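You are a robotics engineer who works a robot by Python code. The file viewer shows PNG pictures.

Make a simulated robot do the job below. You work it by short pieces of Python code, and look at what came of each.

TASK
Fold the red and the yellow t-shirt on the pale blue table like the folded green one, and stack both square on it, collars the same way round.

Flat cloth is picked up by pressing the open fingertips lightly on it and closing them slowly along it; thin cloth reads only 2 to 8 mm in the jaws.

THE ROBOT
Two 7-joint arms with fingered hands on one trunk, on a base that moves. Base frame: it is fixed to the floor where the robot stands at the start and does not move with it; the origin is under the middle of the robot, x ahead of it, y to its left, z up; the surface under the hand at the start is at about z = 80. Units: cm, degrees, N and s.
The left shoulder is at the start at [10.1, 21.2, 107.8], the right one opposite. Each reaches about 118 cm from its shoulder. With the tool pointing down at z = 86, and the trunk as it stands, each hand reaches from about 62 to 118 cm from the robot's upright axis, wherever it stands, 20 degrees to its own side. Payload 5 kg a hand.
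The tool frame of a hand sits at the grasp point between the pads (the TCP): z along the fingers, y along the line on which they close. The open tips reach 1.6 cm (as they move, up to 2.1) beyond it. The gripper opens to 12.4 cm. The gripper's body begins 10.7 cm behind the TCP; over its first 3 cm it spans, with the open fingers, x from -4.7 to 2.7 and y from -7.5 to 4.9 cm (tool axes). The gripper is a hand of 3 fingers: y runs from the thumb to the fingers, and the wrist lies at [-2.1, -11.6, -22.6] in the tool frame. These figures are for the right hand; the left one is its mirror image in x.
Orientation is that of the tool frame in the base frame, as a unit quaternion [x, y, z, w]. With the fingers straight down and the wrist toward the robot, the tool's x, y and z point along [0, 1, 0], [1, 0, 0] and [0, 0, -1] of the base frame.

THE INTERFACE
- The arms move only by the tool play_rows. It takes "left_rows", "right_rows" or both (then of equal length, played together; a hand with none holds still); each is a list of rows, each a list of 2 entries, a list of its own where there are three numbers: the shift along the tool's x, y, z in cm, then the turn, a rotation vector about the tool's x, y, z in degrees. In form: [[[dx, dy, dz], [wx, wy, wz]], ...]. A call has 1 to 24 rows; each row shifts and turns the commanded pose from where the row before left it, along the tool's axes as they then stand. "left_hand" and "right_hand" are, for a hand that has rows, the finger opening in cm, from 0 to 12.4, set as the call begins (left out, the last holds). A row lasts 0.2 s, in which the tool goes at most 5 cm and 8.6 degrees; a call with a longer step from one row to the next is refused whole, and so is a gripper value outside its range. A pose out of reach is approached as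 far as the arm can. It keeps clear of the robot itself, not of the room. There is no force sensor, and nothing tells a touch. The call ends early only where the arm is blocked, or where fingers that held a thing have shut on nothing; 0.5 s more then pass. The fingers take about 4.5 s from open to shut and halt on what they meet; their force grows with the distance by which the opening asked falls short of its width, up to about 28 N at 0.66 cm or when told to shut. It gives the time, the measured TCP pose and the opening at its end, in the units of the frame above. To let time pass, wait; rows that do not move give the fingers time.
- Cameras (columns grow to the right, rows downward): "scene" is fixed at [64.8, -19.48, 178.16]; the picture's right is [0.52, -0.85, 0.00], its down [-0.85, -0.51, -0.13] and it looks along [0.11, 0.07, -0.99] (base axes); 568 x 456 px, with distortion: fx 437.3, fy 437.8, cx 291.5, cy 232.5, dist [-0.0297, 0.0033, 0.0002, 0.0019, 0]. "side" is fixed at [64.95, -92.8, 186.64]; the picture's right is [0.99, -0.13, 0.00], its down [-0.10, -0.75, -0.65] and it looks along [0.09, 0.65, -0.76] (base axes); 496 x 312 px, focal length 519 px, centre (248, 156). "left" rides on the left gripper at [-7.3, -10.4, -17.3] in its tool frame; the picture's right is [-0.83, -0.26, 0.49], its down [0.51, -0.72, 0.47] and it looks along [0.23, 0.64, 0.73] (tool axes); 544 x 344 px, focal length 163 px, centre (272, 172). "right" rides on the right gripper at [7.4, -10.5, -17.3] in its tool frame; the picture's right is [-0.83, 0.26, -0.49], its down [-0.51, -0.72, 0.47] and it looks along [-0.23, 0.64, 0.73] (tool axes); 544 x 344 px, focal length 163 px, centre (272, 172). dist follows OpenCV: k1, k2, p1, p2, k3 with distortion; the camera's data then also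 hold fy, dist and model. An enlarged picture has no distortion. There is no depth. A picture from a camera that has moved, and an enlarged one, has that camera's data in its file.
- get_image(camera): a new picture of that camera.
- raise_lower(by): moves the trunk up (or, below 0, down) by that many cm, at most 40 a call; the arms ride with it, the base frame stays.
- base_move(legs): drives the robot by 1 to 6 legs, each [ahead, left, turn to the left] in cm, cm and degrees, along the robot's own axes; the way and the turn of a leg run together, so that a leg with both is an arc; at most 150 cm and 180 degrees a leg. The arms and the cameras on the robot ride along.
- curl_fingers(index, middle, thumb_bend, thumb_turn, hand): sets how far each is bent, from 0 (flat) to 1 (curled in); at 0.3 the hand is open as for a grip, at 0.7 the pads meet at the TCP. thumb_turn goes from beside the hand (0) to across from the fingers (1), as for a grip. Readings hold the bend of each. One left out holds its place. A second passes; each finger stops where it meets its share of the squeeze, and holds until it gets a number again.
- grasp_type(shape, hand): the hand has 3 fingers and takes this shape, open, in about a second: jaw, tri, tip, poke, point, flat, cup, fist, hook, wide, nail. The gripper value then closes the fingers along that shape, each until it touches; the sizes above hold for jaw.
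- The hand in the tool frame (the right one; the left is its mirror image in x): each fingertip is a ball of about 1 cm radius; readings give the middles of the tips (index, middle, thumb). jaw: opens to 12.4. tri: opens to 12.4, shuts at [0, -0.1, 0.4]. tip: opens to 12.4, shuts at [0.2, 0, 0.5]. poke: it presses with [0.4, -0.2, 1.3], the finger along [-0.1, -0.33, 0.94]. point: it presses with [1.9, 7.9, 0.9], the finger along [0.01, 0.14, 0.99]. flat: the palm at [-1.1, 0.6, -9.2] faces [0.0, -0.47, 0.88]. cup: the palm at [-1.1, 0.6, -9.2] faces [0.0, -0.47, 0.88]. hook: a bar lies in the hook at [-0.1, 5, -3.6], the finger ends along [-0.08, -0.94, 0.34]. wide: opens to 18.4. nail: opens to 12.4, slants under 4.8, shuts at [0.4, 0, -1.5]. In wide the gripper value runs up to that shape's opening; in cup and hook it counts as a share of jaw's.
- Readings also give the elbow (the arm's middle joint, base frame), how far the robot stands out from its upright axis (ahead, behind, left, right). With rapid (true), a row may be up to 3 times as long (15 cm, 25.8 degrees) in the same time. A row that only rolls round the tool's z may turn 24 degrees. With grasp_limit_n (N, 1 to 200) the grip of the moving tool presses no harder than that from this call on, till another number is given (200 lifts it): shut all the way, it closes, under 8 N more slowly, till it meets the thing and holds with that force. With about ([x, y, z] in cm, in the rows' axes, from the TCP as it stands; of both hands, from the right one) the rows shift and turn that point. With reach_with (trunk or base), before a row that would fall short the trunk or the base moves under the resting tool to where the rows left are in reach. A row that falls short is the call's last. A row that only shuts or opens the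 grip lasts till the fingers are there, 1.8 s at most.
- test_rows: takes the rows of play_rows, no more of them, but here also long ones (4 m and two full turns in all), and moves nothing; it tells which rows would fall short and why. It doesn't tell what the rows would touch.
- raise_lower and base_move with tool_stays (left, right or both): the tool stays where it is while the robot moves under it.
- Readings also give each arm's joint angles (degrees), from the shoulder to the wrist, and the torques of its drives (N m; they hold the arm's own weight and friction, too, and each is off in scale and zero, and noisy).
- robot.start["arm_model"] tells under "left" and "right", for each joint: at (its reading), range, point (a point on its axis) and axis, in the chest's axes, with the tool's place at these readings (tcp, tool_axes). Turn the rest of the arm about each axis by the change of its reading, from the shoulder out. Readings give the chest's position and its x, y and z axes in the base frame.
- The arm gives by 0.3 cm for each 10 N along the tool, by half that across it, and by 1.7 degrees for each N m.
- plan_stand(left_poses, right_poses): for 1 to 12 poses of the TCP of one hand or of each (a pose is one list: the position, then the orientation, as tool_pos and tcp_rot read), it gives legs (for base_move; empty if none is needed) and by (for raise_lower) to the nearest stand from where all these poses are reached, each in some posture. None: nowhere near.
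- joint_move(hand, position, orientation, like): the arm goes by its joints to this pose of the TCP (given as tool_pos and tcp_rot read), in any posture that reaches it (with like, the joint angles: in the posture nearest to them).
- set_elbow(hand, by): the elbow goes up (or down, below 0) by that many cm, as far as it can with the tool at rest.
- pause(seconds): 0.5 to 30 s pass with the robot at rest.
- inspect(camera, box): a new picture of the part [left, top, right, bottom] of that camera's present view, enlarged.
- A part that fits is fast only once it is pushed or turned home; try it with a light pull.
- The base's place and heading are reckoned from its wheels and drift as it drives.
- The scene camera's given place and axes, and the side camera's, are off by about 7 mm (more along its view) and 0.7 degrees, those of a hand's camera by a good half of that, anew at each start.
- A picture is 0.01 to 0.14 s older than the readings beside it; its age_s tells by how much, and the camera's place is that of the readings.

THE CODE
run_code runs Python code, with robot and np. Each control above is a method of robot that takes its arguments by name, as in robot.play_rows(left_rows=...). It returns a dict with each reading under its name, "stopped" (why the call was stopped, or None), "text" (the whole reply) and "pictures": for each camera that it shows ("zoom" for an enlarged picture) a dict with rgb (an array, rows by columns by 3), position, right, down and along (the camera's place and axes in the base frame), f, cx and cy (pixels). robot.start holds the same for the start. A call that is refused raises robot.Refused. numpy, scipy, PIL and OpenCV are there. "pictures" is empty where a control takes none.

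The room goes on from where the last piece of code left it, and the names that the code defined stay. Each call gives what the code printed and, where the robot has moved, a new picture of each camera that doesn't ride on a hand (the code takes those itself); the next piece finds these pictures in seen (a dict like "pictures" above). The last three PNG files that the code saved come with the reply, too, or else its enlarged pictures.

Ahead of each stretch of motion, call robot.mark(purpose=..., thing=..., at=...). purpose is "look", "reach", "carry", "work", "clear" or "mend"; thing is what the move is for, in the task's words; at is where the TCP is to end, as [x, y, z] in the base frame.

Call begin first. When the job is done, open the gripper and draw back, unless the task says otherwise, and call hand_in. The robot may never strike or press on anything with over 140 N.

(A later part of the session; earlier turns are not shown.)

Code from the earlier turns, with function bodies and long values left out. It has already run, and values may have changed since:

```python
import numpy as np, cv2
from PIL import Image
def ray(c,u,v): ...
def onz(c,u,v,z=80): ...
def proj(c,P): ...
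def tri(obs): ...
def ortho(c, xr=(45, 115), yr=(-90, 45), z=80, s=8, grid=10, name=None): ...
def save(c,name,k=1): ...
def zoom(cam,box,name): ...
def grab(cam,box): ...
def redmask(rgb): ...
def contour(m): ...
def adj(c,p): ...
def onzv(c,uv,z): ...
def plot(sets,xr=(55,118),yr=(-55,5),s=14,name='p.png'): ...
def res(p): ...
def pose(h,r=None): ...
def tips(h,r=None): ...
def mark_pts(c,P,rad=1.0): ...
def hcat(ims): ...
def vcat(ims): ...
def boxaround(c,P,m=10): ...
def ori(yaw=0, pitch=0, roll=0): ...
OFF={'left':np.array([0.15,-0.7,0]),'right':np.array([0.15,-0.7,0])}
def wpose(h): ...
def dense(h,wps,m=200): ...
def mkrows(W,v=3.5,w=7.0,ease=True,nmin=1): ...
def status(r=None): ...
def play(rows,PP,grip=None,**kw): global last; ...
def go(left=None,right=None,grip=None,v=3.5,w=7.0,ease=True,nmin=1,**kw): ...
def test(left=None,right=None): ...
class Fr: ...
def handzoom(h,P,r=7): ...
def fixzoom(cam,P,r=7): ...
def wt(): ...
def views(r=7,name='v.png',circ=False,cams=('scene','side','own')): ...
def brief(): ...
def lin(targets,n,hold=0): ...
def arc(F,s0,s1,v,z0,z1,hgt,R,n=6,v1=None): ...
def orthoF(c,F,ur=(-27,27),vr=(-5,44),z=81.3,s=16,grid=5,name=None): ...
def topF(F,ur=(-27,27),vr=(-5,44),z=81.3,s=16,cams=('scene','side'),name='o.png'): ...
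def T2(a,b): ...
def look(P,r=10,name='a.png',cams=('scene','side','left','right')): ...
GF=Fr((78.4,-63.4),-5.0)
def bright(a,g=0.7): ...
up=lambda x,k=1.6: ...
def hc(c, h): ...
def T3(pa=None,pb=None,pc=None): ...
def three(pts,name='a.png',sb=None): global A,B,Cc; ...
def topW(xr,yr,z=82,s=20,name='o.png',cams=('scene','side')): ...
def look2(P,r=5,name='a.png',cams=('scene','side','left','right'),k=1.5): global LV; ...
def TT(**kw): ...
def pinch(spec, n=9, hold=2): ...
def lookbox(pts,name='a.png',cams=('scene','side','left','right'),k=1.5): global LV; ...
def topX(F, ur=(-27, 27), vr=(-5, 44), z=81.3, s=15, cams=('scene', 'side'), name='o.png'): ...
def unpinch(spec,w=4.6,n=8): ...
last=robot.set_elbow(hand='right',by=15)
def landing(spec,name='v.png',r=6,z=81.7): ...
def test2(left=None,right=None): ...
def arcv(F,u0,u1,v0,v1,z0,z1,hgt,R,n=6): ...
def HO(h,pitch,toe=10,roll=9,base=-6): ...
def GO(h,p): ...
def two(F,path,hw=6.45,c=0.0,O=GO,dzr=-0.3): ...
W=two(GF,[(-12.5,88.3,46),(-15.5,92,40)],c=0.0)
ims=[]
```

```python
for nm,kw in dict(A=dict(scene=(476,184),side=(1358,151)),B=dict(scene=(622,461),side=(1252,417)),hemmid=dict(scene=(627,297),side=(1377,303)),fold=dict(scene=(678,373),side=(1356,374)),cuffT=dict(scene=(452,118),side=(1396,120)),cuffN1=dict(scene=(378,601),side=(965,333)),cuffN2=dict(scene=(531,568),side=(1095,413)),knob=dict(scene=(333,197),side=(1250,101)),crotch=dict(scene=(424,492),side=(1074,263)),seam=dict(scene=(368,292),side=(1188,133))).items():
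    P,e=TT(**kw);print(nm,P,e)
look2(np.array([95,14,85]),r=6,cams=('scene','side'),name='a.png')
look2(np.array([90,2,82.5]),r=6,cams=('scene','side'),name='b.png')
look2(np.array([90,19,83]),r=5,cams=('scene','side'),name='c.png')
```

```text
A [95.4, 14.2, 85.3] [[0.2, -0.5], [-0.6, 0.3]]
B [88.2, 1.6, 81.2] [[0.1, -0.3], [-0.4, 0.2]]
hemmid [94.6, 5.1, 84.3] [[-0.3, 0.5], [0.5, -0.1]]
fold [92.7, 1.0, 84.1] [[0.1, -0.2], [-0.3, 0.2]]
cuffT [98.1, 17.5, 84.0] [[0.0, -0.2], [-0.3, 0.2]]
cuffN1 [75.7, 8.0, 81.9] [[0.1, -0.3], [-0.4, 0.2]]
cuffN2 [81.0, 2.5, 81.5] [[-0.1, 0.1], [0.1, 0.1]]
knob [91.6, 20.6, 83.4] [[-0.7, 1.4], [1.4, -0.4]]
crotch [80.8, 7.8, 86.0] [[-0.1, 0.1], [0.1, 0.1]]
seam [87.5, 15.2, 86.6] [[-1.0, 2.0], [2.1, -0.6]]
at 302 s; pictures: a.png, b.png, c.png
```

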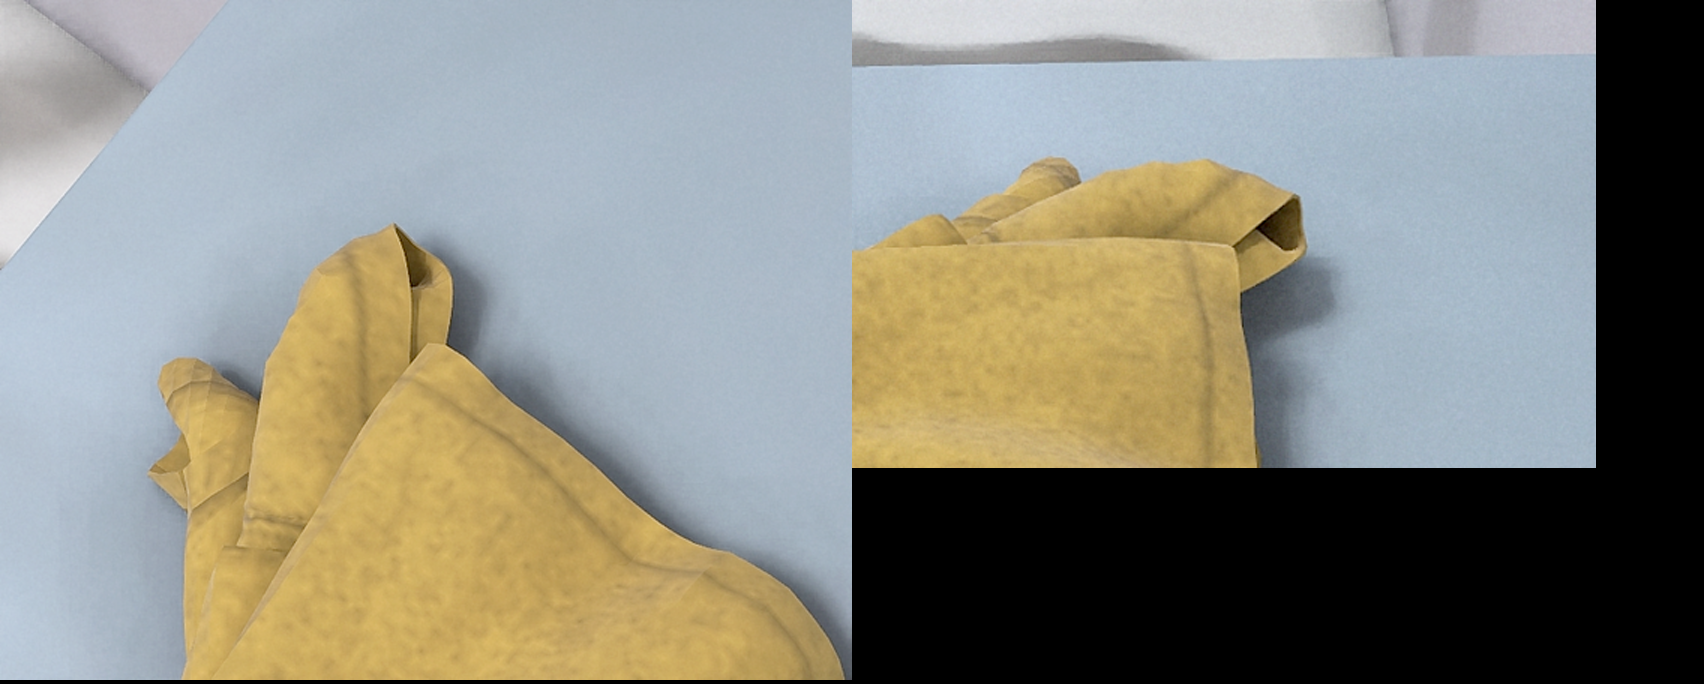

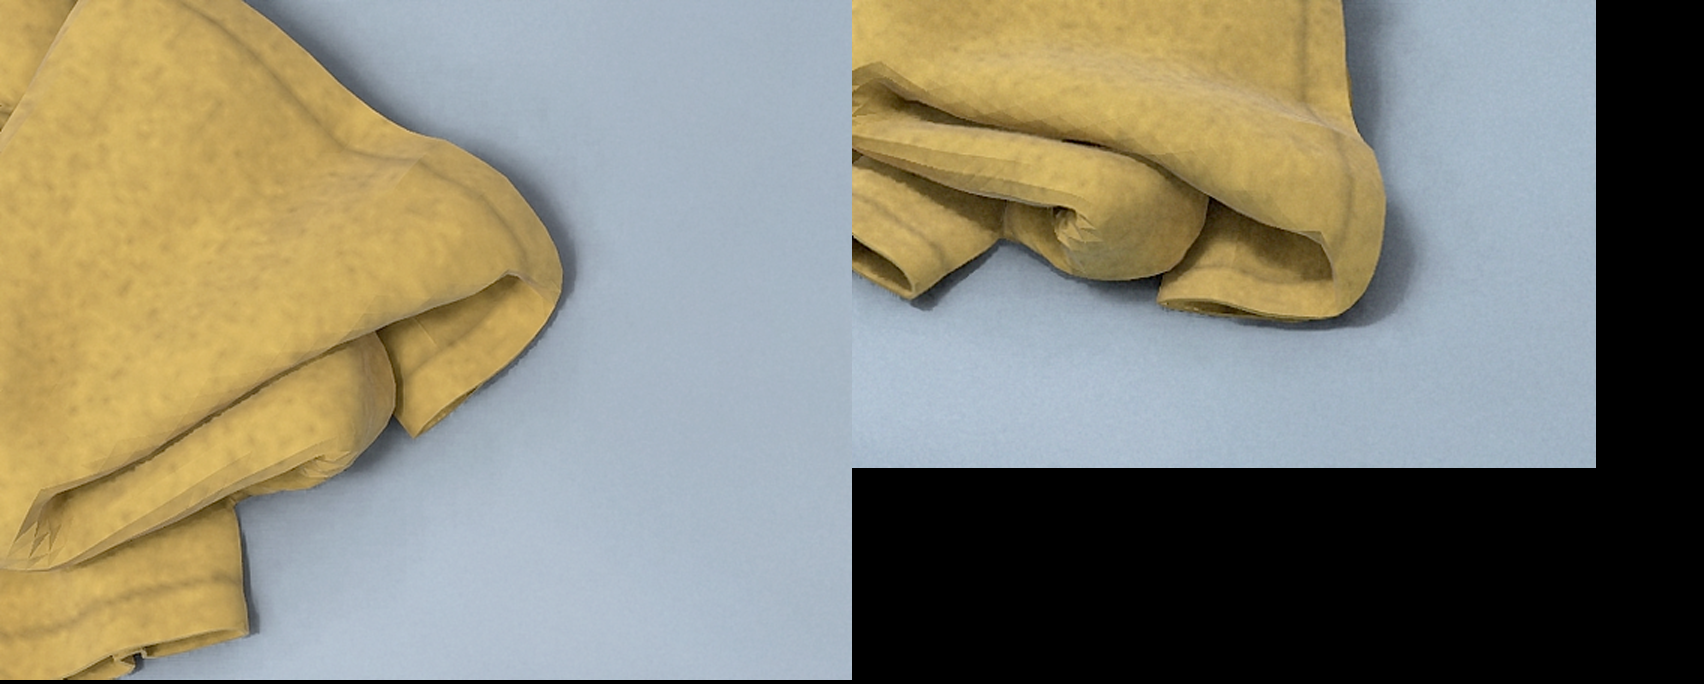

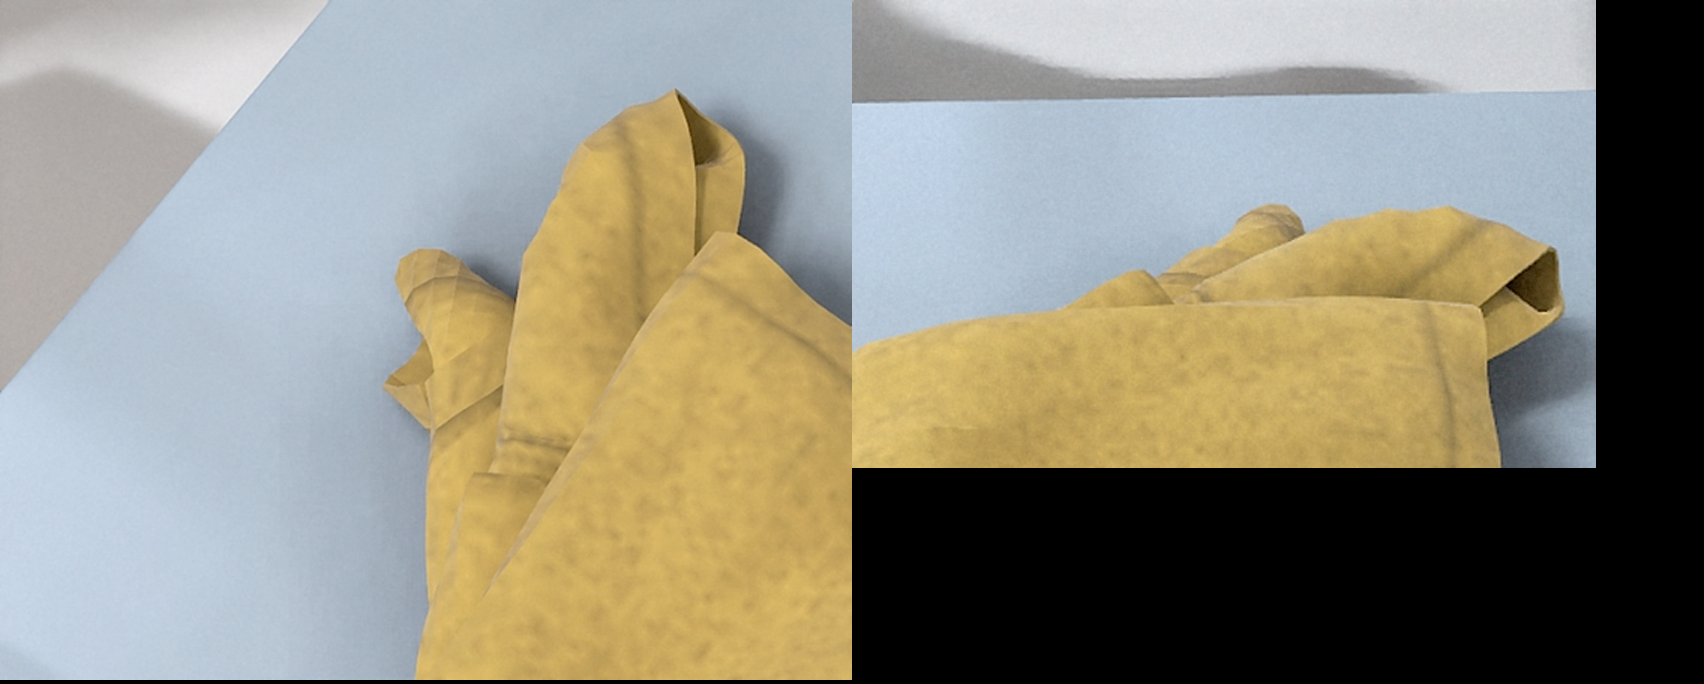

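```python
RP=ori(85,31,0)
Lw=[(np.array([68,-42,102.]),ori(-15,20,-5)),(np.array([90,0,102.]),ori(-10,-10,0)),(np.array([101,12,92.]),ori(-6,-30,0))]
Rw=[(GF(-13,-6,95),ori(30,35,5)),(GF(-8,-3,92),ori(70,31,0)),(GF(-7,-2,84),RP)]
r=test2(Lw+[(np.array([96,12,85.]),ori(-6,-35,0))],Rw+[(GF(-7,-2,77.8),RP)])
print({k:v for k,v in last.items() if k not in('pictures','text')})
```

```text
every row is in reach
left fingertips at the last pose, as now bent (base frame): [[98.4, 10.3, 83.3], [98.7, 12.7, 83.3], [94.1, 11.6, 86.5]]
right fingertips at the last pose, as now bent (base frame): [[70.7, -62.7, 78.9], [73.0, -62.9, 78.9], [71.0, -67.6, 76.3]]
{'stopped': None, 'clock': 301.6, 'left_tool_pos': [64.37, -56.4, 91.83], 'left_tcp_rot': [0.761, 0.549, 0.152, 0.311], 'left_grip_width': 3.44, 'left_shape': 'jaw', 'left_bend': [0.59, 0.59, 0.59, 1.0], 'left_fingertips': [[-0.77, 2.71, 0.57], [1.56, 2.67, 0.43], [-0.05, -2.83, 0.43]], 'left_joint angles': [99.3, 14.9, -107.1, 131.5, -15.1, -97.7, 101.6], 'left_joint torques': [34.83, -2.17, 12.33, 6.36, -1.81, -0.52, 0.27], 'left_elbow': [63.51, -5.68, 105.48], 'right_tool_pos': [62.39, -68.98, 91.92], 'right_tcp_rot': [0.615, 0.707, 0.301, 0.177], 'right_grip_width': 3.48, 'right_shape': 'jaw', 'right_bend': [0.59, 0.59, 0.59, 1.0], 'right_fingertips': [[0.75, 2.74, 0.54], [-1.59, 2.69, 0.47], [0.05, -2.79, 0.28]], 'right_joint angles': [62.6, 99.9, -79.4, 143.7, -51.1, -43.2, 130.6], 'right_joint torques': [9.79, 29.58, 10.94, 5.82, -1.55, -1.33, 0.25], 'right_elbow': [16.32, -104.39, 126.4], "left joints allow a turn about the tool's z of": [170.0, -90.0], "right joints allow a turn about the tool's z of": [0.0, -140.0], 'trunk travel left (down, up)': [-41.6, 14.8], 'robot x, y, heading': [11.64, -35.52, -0.2], 'stands out':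 [61.0, 26.0, 39.0, 77.0], 'chest position': [17.31, -35.46, 123.02], 'chest axes': [[0.8779, -0.008, -0.4789], [0.0091, 1.0, 0.0001], [0.4788, -0.0044, 0.8779]]}
at 302 s; pictures: scene, side
```

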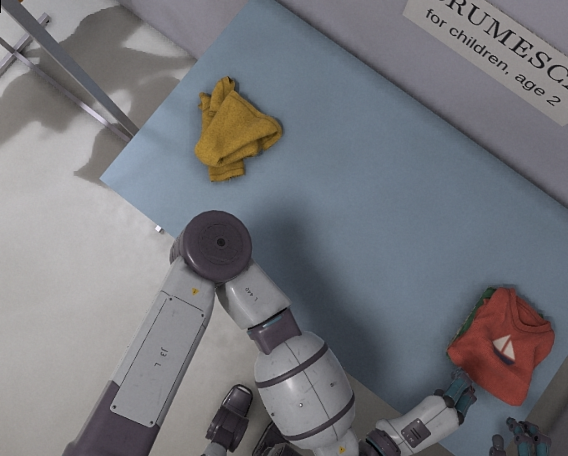

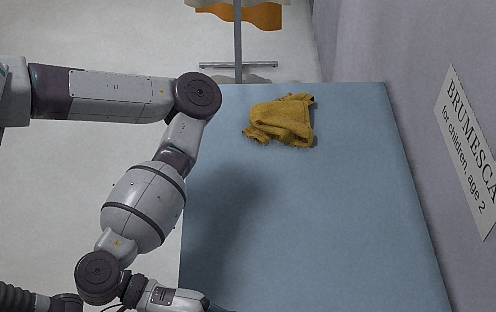

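```python
robot.mark(purpose="work",thing="red t-shirt, pat it flat on the pile",at=list(map(float,GF(-7,-2,78))))
last=robot.grasp_type(shape='flat',hand='right');print(last['right_fingertips'])
go(left=Lw,right=Rw,grip={'left':4.4});status()
print([np.round(list(GF.inv(t))+[t[2]],1).tolist() for t in tips('right')-OFF['right']])
look2(GF(-5,0,87),r=14,cams=('scene','right'),name='b.png')
look2(np.array([94,12,84]),r=8,cams=('scene','side','left'),name='a.png')
```

```text
[[1.66, 11.63, -2.73], [-1.45, 12.96, -2.22], [5.81, 6.5, -5.6]]
left world [100.87  12.    92.28] err [-0.13  0.    0.28] 0.3deg grip 4.28 q [114.0, 38.8, -86.2, 42.3, 86.8, -81.1, -2.2] elb [58.89, 12.5, 119.3]
    tips [[103.3, 10.94, 90.3], [103.57, 13.31, 90.25], [97.84, 12.4, 93.63]] tau [50.61, 2.37, 9.08, 0.19, 0.32, 0.14, 0.18]
right world [ 71.14 -64.69  84.18] err [-0.11  0.09  0.18] 0.3deg grip 11.92 q [113.7, 72.7, -114.7, 98.7, -13.2, 51.8, 70.0] elb [35.58, -101.5, 119.19]
    tips [[70.3, -55.99, 92.73], [73.55, -54.78, 92.97], [66.3, -61.31, 92.67]] tau [28.04, 4.56, 15.28, 0.4, 1.37, 0.34, 0.28]
[[-8.7, 6.7, 92.7], [-5.6, 8.2, 93.0], [-12.2, 1.0, 92.7]]
at 312 s; pictures: scene, side, b.png, a.png
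```

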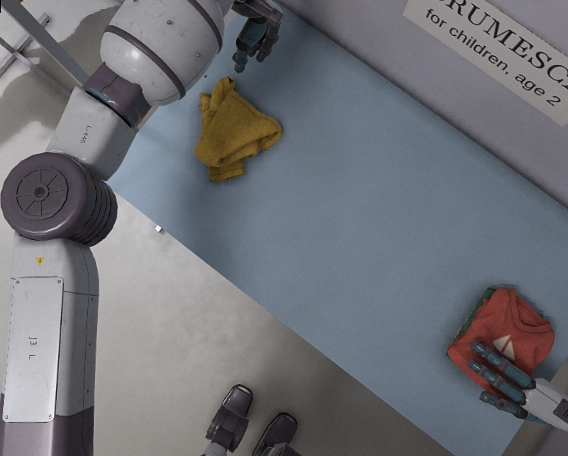

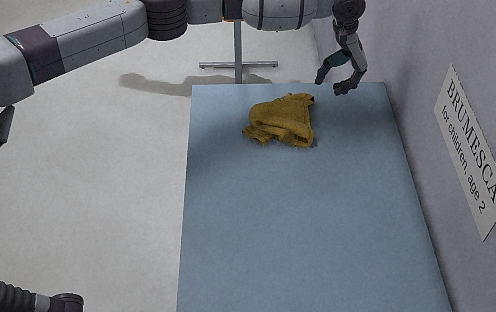

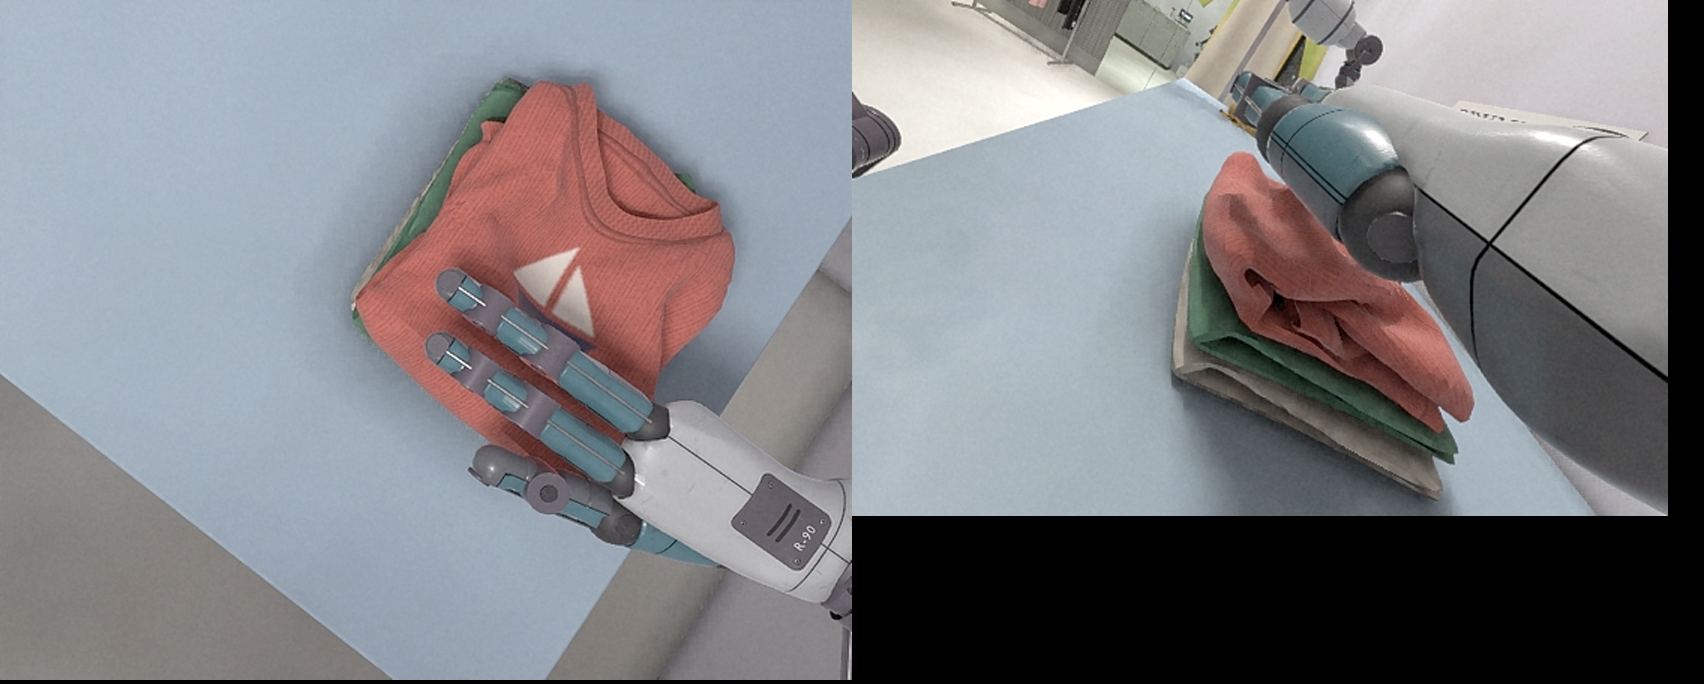

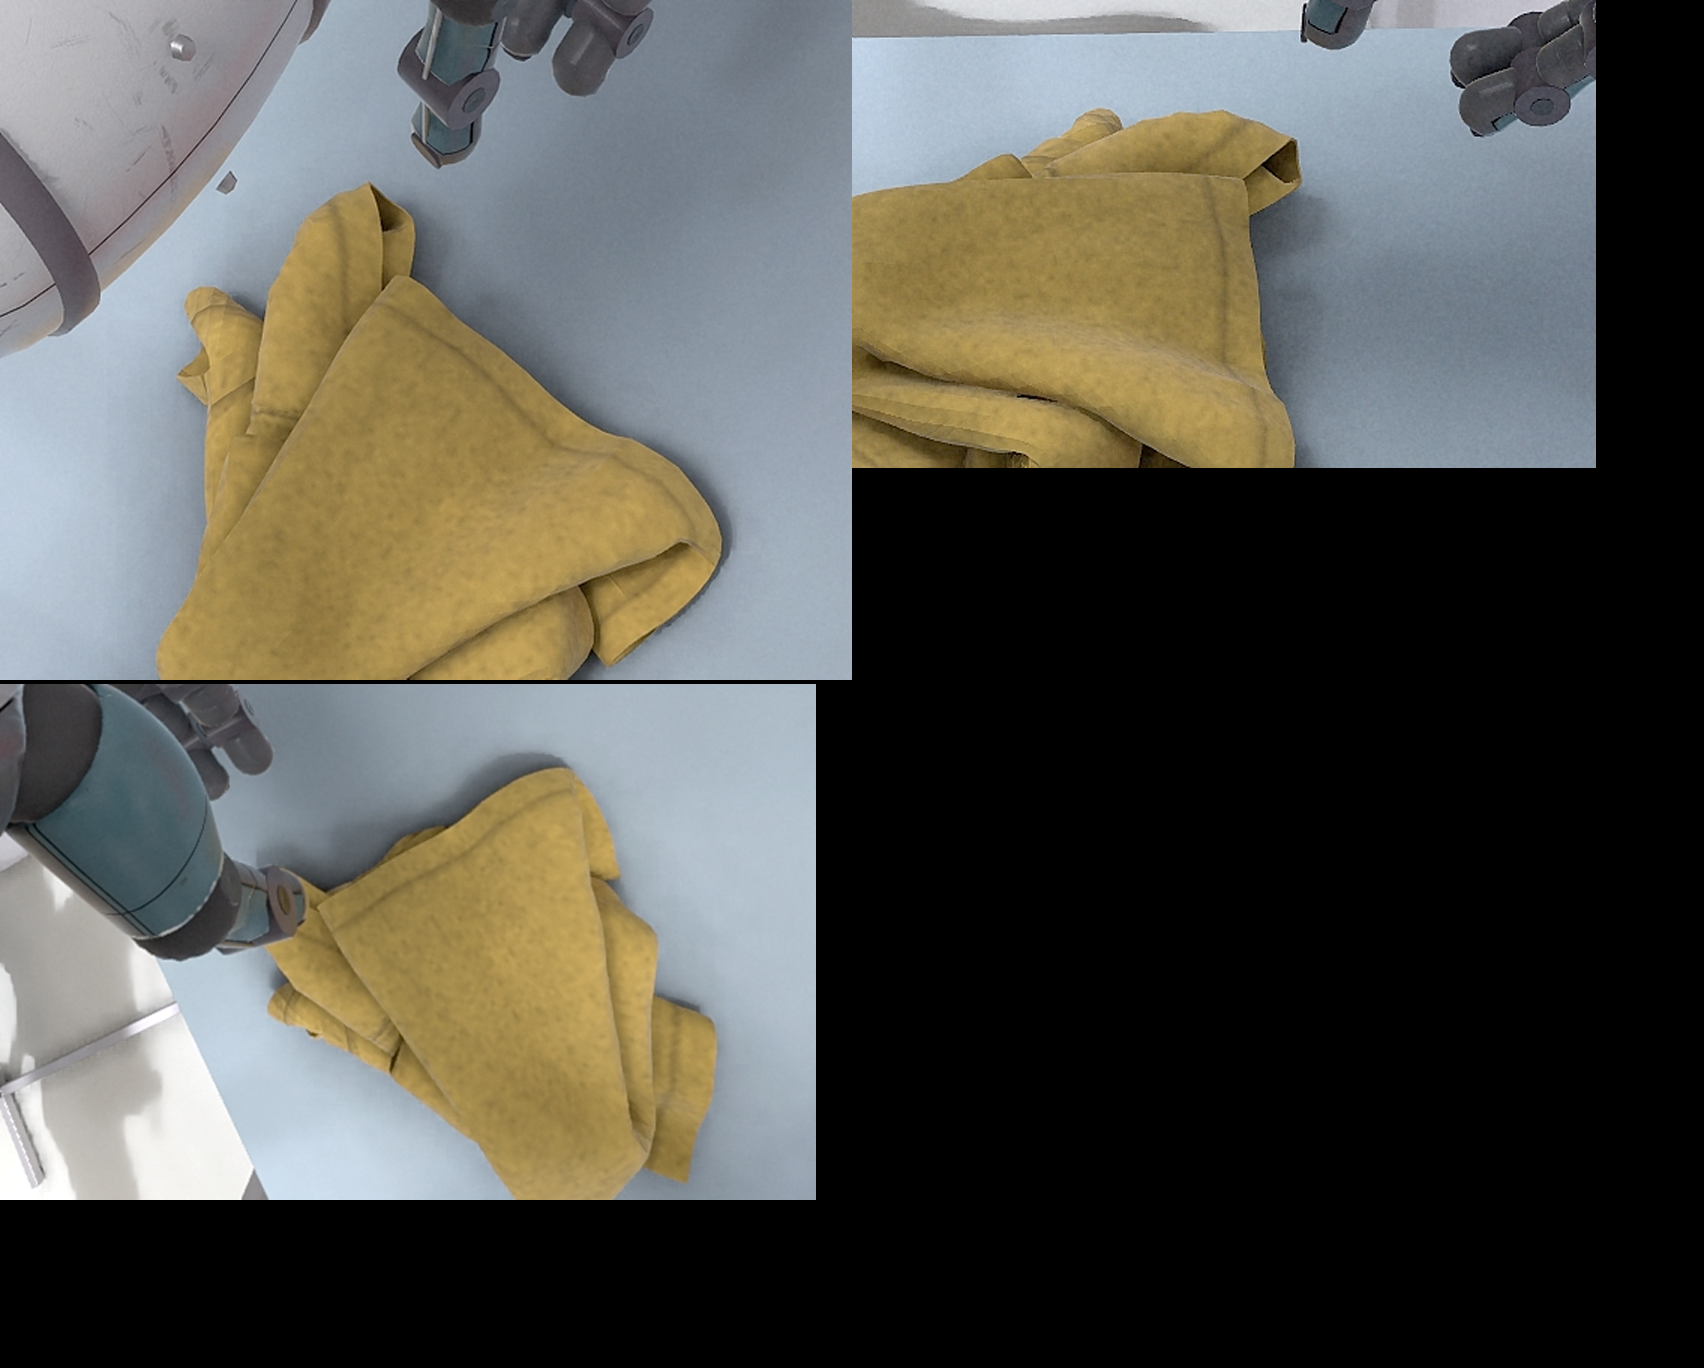

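```python
go(right=[(GF(-6.6,-2.5,78.3),RP)],v=1.5);brief()
look2(GF(-5,-3,85),r=12,cams=('scene','right'),name='b.png')
```

```text
l z 92.00 err [-0.09 -0.03  0.27] rot [-0.   0.5 -0.1] g 4.28 [[-0.8, 3.18, 0.45], [1.58, 3.22, 0.49], [0.08, -3.32, 0.36]] [50.09, 2.34, 9.56, -0.17, 0.44, 0.01, 0.15]
r z 78.30 err [-0.15  0.03  0.24] rot [ 0.1 -0.2  0.1] g 11.92 [[1.6, 11.76, -2.95], [-1.53, 13.16, -2.39], [5.1, 6.87, -5.8]] [30.26, 7.3, 14.73, 1.19, 0.97, 0.39, 0.26]
at 315 s; pictures: scene, side, b.png
```

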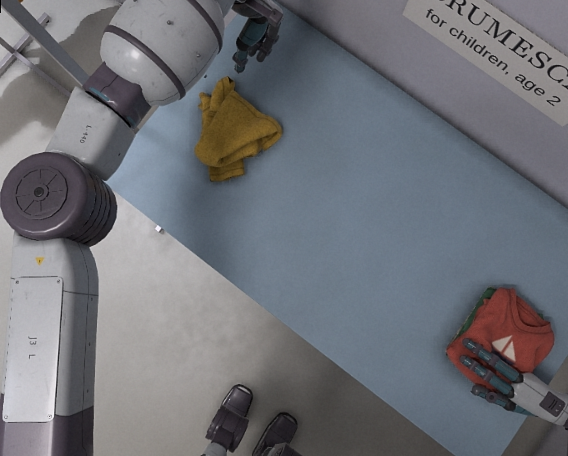

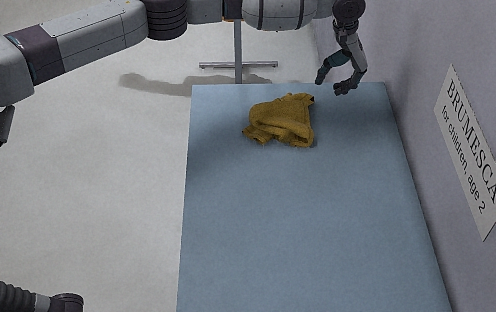

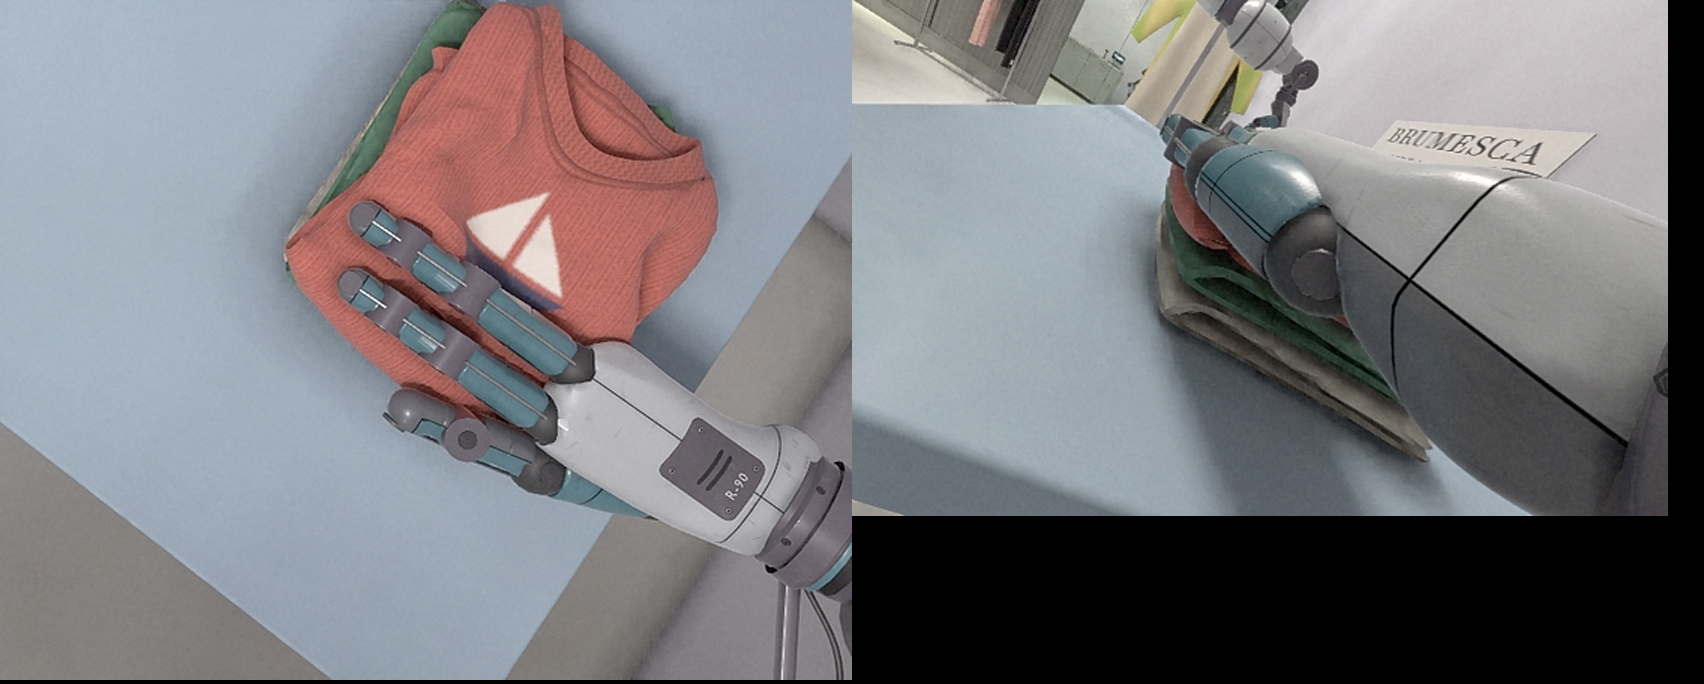

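```python
play(*lin({'right':(GF(-6.6,-2.5,76.9),RP)},2,hold=2));brief()
look2(GF(-5,-3,85),r=12,cams=('scene','right'),name='a.png')
go(right=[(GF(-7,-2,84),RP)],v=2.5)
look2(GF(-5,0,87),r=14,cams=('scene','right'),name='b.png')
```

```text
l z 92.00 err [-0.18 -0.03  0.31] rot [-0.   0.5 -0.1] g 4.28 [[-0.8, 3.18, 0.45], [1.58, 3.22, 0.49], [0.08, -3.32, 0.36]] [50.45, 2.39, 9.54, -0.12, 0.35, -0.01, 0.16]
r z 76.90 err [-0.22 -0.04  0.69] rot [ 0.5 -0.1  0.2] g 0.0 [[1.59, 11.87, -3.1], [-1.53, 13.16, -2.39], [5.27, 6.87, -5.79]] [23.15, 7.28, 10.75, -0.99, -0.4, -1.43, -0.23]
at 320 s; pictures: scene, side, a.png, b.png
```

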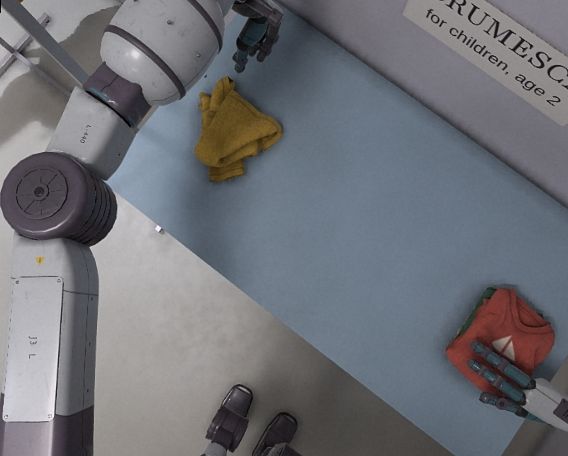

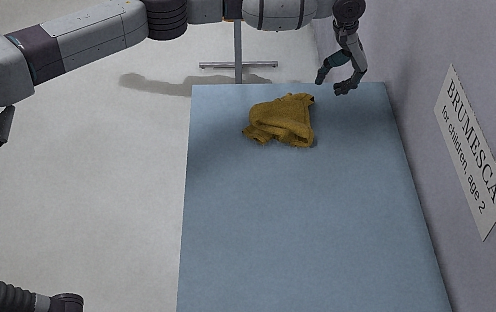

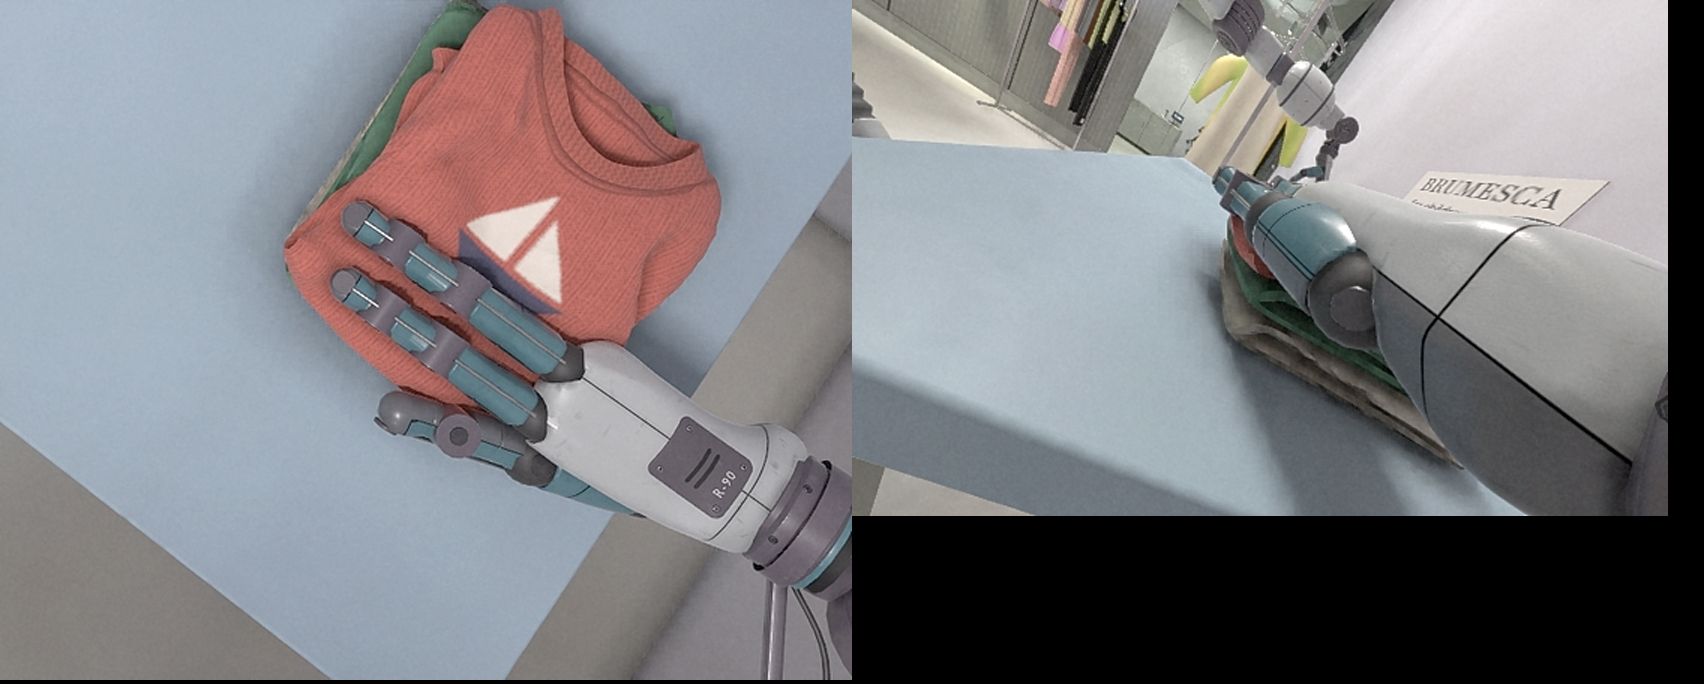

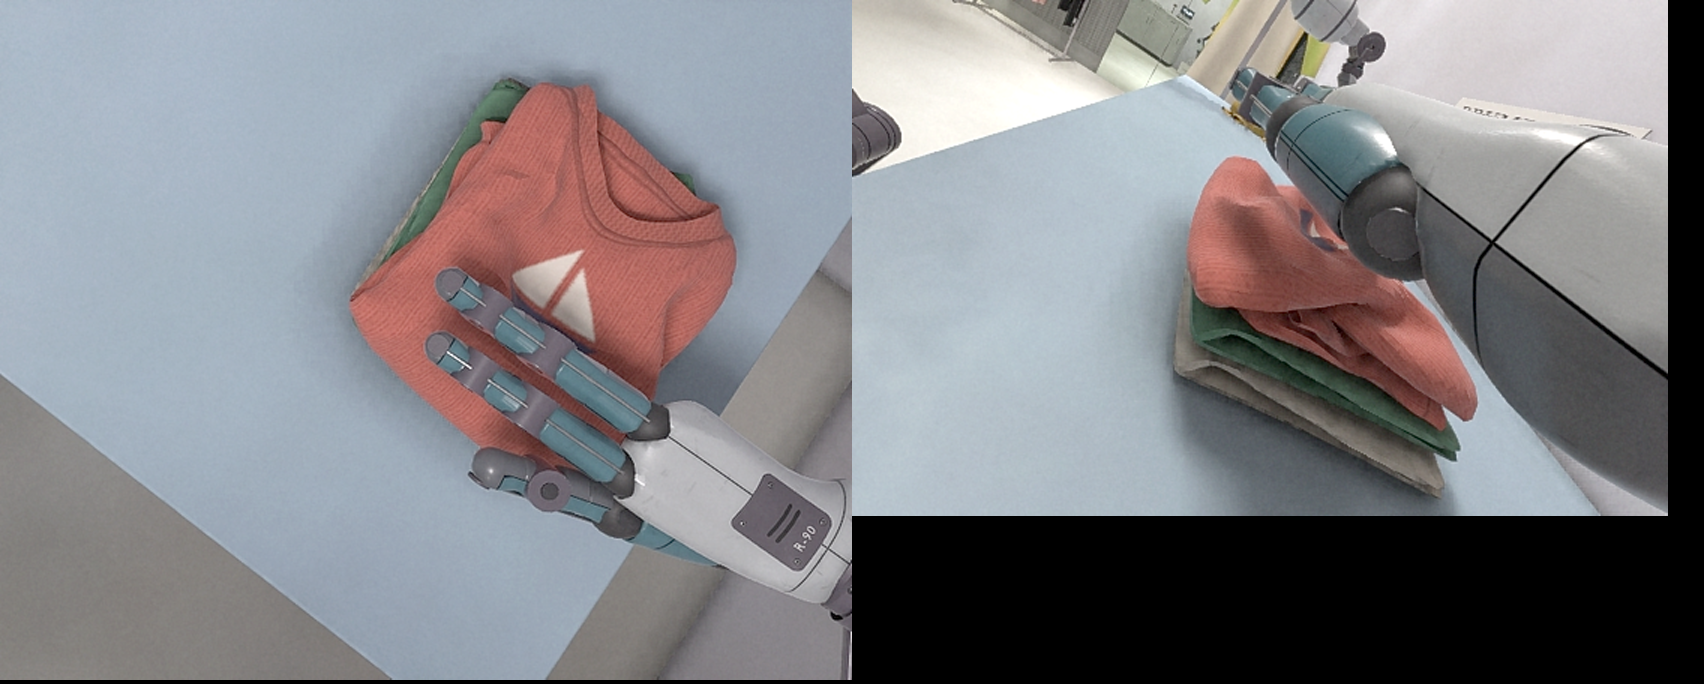

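```python
RA=ori(-6,-38,0)
Lw=[(np.array([100.5,12,90.]),ori(-6,-33,0)),(np.array([99.5,12,87.5]),ori(-6,-36,0)),(np.array([98.5,11.9,85.6]),RA)]
Rw=[(GF(-7,3,92),ori(82,25,0)),(np.array([80,-42,97.]),ori(70,12,0)),(np.array([86,-24,96.]),ori(55,0,0))]
r=test2(Lw,Rw)
if 'every row' in r['text']:
    robot.mark(purpose="reach",thing="yellow t-shirt, hem corners",at=[93,12,85])
    go(left=Lw,right=Rw,grip={'left':3.6})
    last=robot.grasp_type(shape='jaw',hand='right');status()
    look2(np.array([94,11,84]),r=7,name='a.png')
    topF(GF,(-16,16),(-16,16),z=86.5,s=22,cams=('scene',))
```

```text
every row is in reach
left fingertips at the last pose, as now bent (base frame): [[101.3, 10.2, 83.5], [101.5, 12.6, 83.5], [96.4, 11.5, 87.6]]
right fingertips at the last pose, as now bent (base frame): [[91.6, -14.0, 99.1], [94.9, -14.7, 98.4], [85.8, -15.9, 101.9]]
left world [98.43 11.9  85.88] err [-0.07 -0.    0.28] 0.6deg grip 3.64 q [110.4, 35.2, -87.9, 35.8, 87.6, -84.0, -4.4] elb [60.3, 9.99, 116.3]
    tips [[100.13, 10.93, 83.81], [100.45, 13.34, 83.82], [95.95, 12.09, 87.4]] tau [50.95, 3.89, 7.81, -0.53, 0.37, -0.22, 0.1]
right world [ 86.04 -23.99  96.1 ] err [0.04 0.01 0.1 ] 0.2deg grip 11.92 q [155.8, 4.9, -147.1, 97.7, -26.4, 7.8, 160.3] elb [58.78, -59.19, 148.51]
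    tips [[89.19, -17.81, 95.6], [91.58, -18.71, 95.55], [81.58, -28.51, 95.55]] tau [44.79, 7.46, 9.79, -9.88, -0.17, -1.44, 0.15]
at 325 s; pictures: scene, side, a.png, o.png
```

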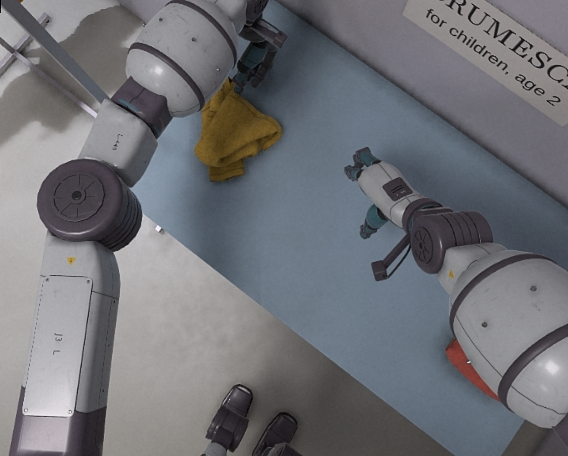

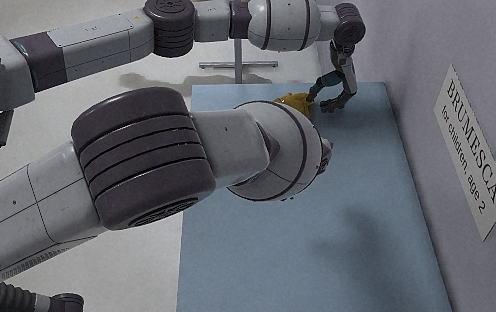

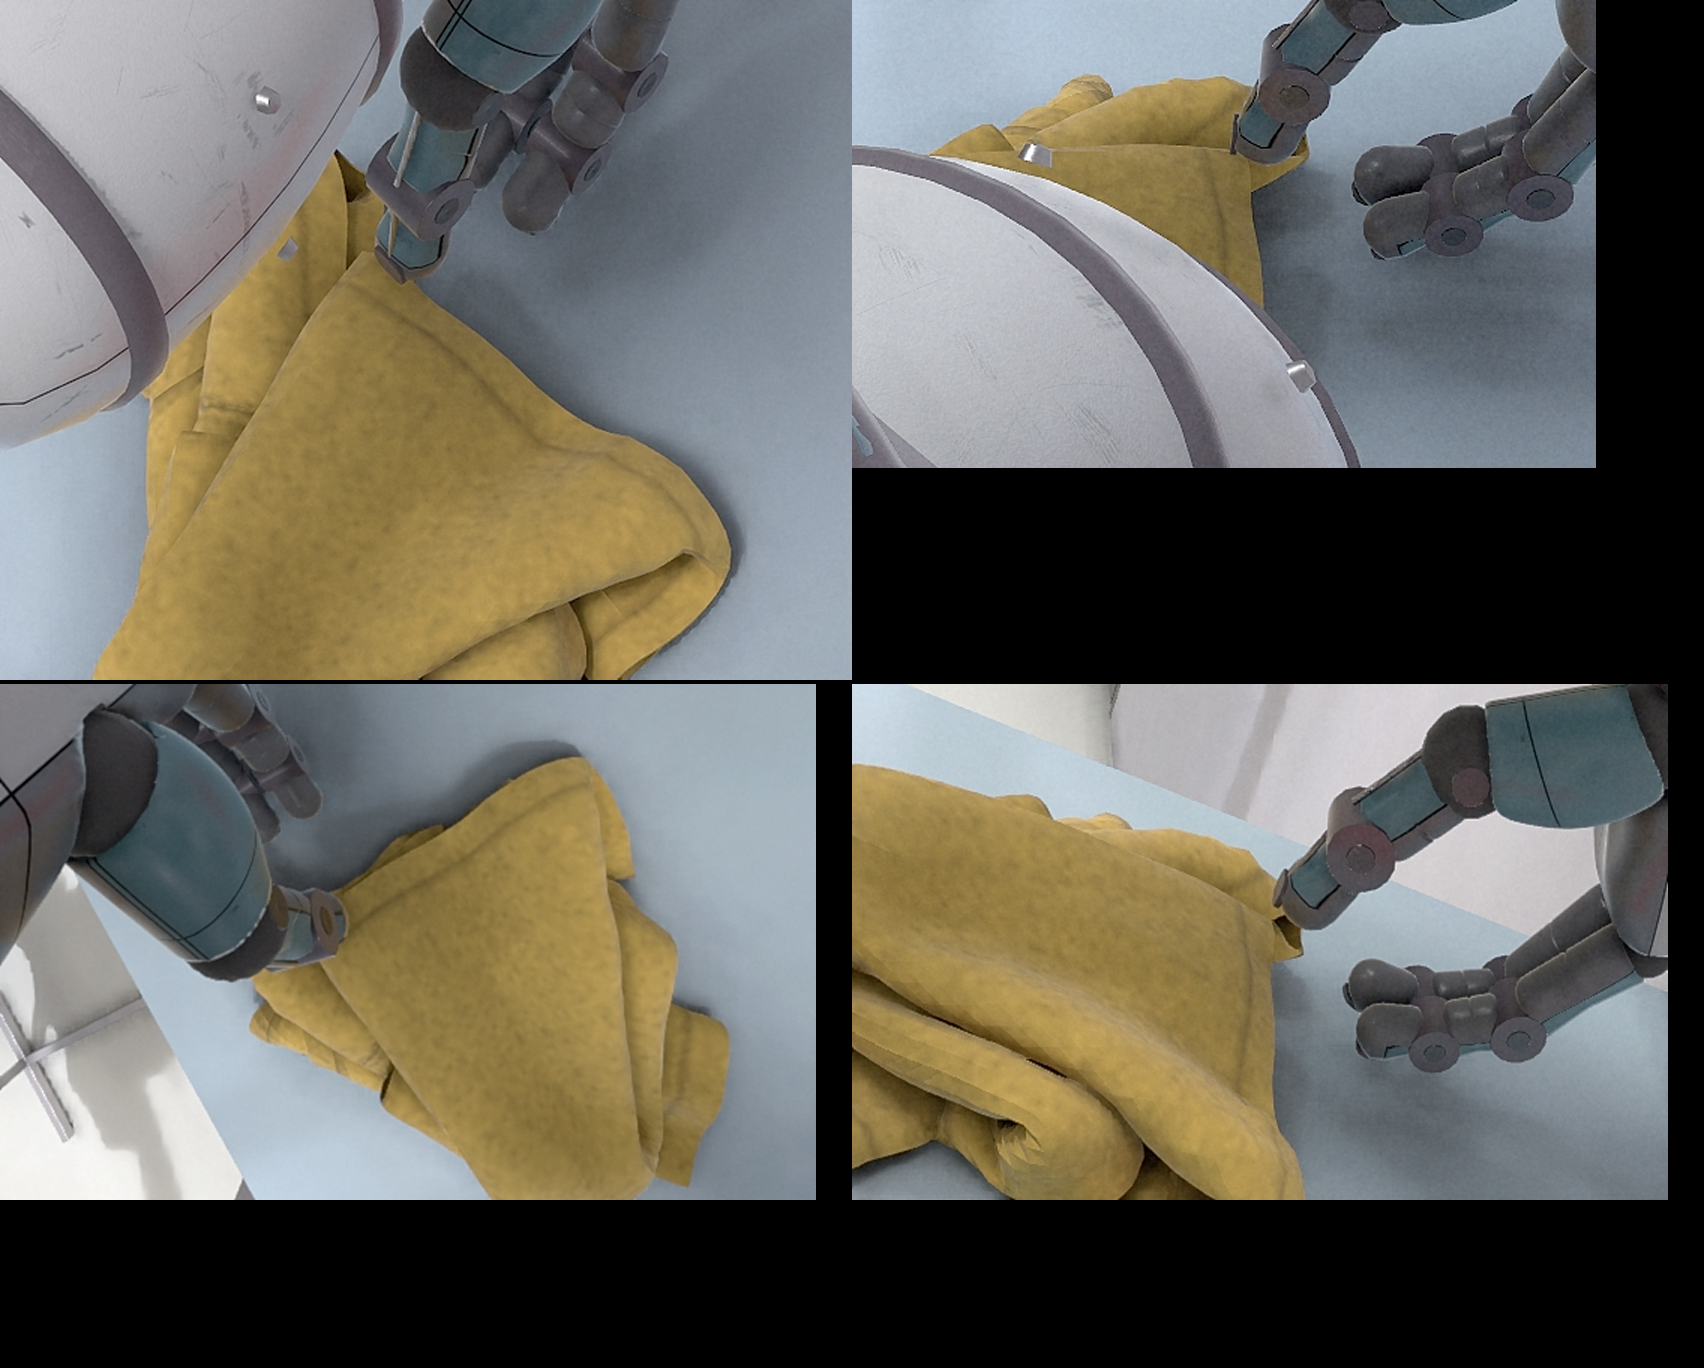

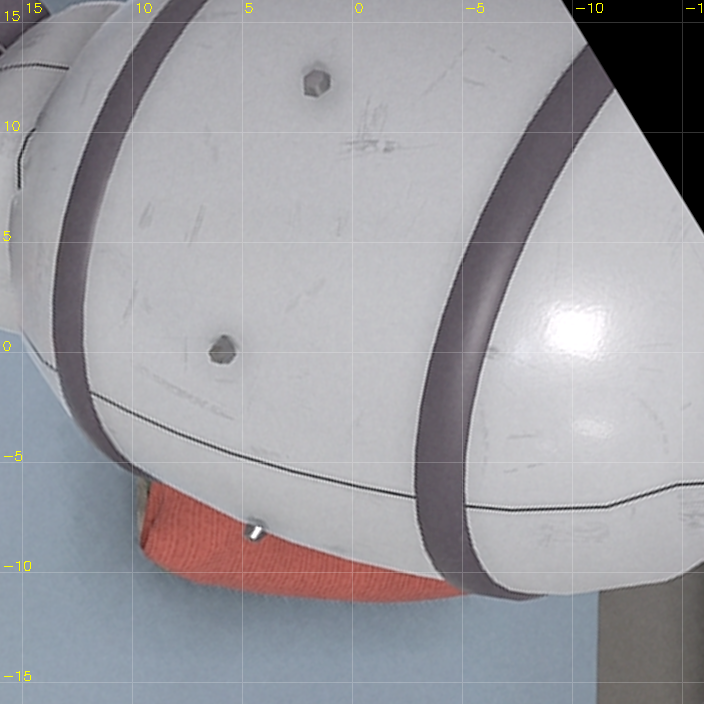

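```python
c=handzoom('left',np.array([94.5,8,82.5]),4)
c2=handzoom('left',np.array([91,1.5,82]),4)
Image.fromarray(vcat([cv2.resize(bright(x['rgb'],0.65),None,fx=2,fy=2,interpolation=cv2.INTER_CUBIC) for x in(c,c2)])).save('a.png')
print(c['position'])
c3=handzoom('right',np.array([91,2,82]),4)
Image.fromarray(cv2.resize(bright(c3['rgb'],0.75),None,fx=2,fy=2,interpolation=cv2.INTER_CUBIC)).save('b.png')
```

```text
[100.15   4.15 105.83]
at 325 s; pictures: a.png, b.png
```

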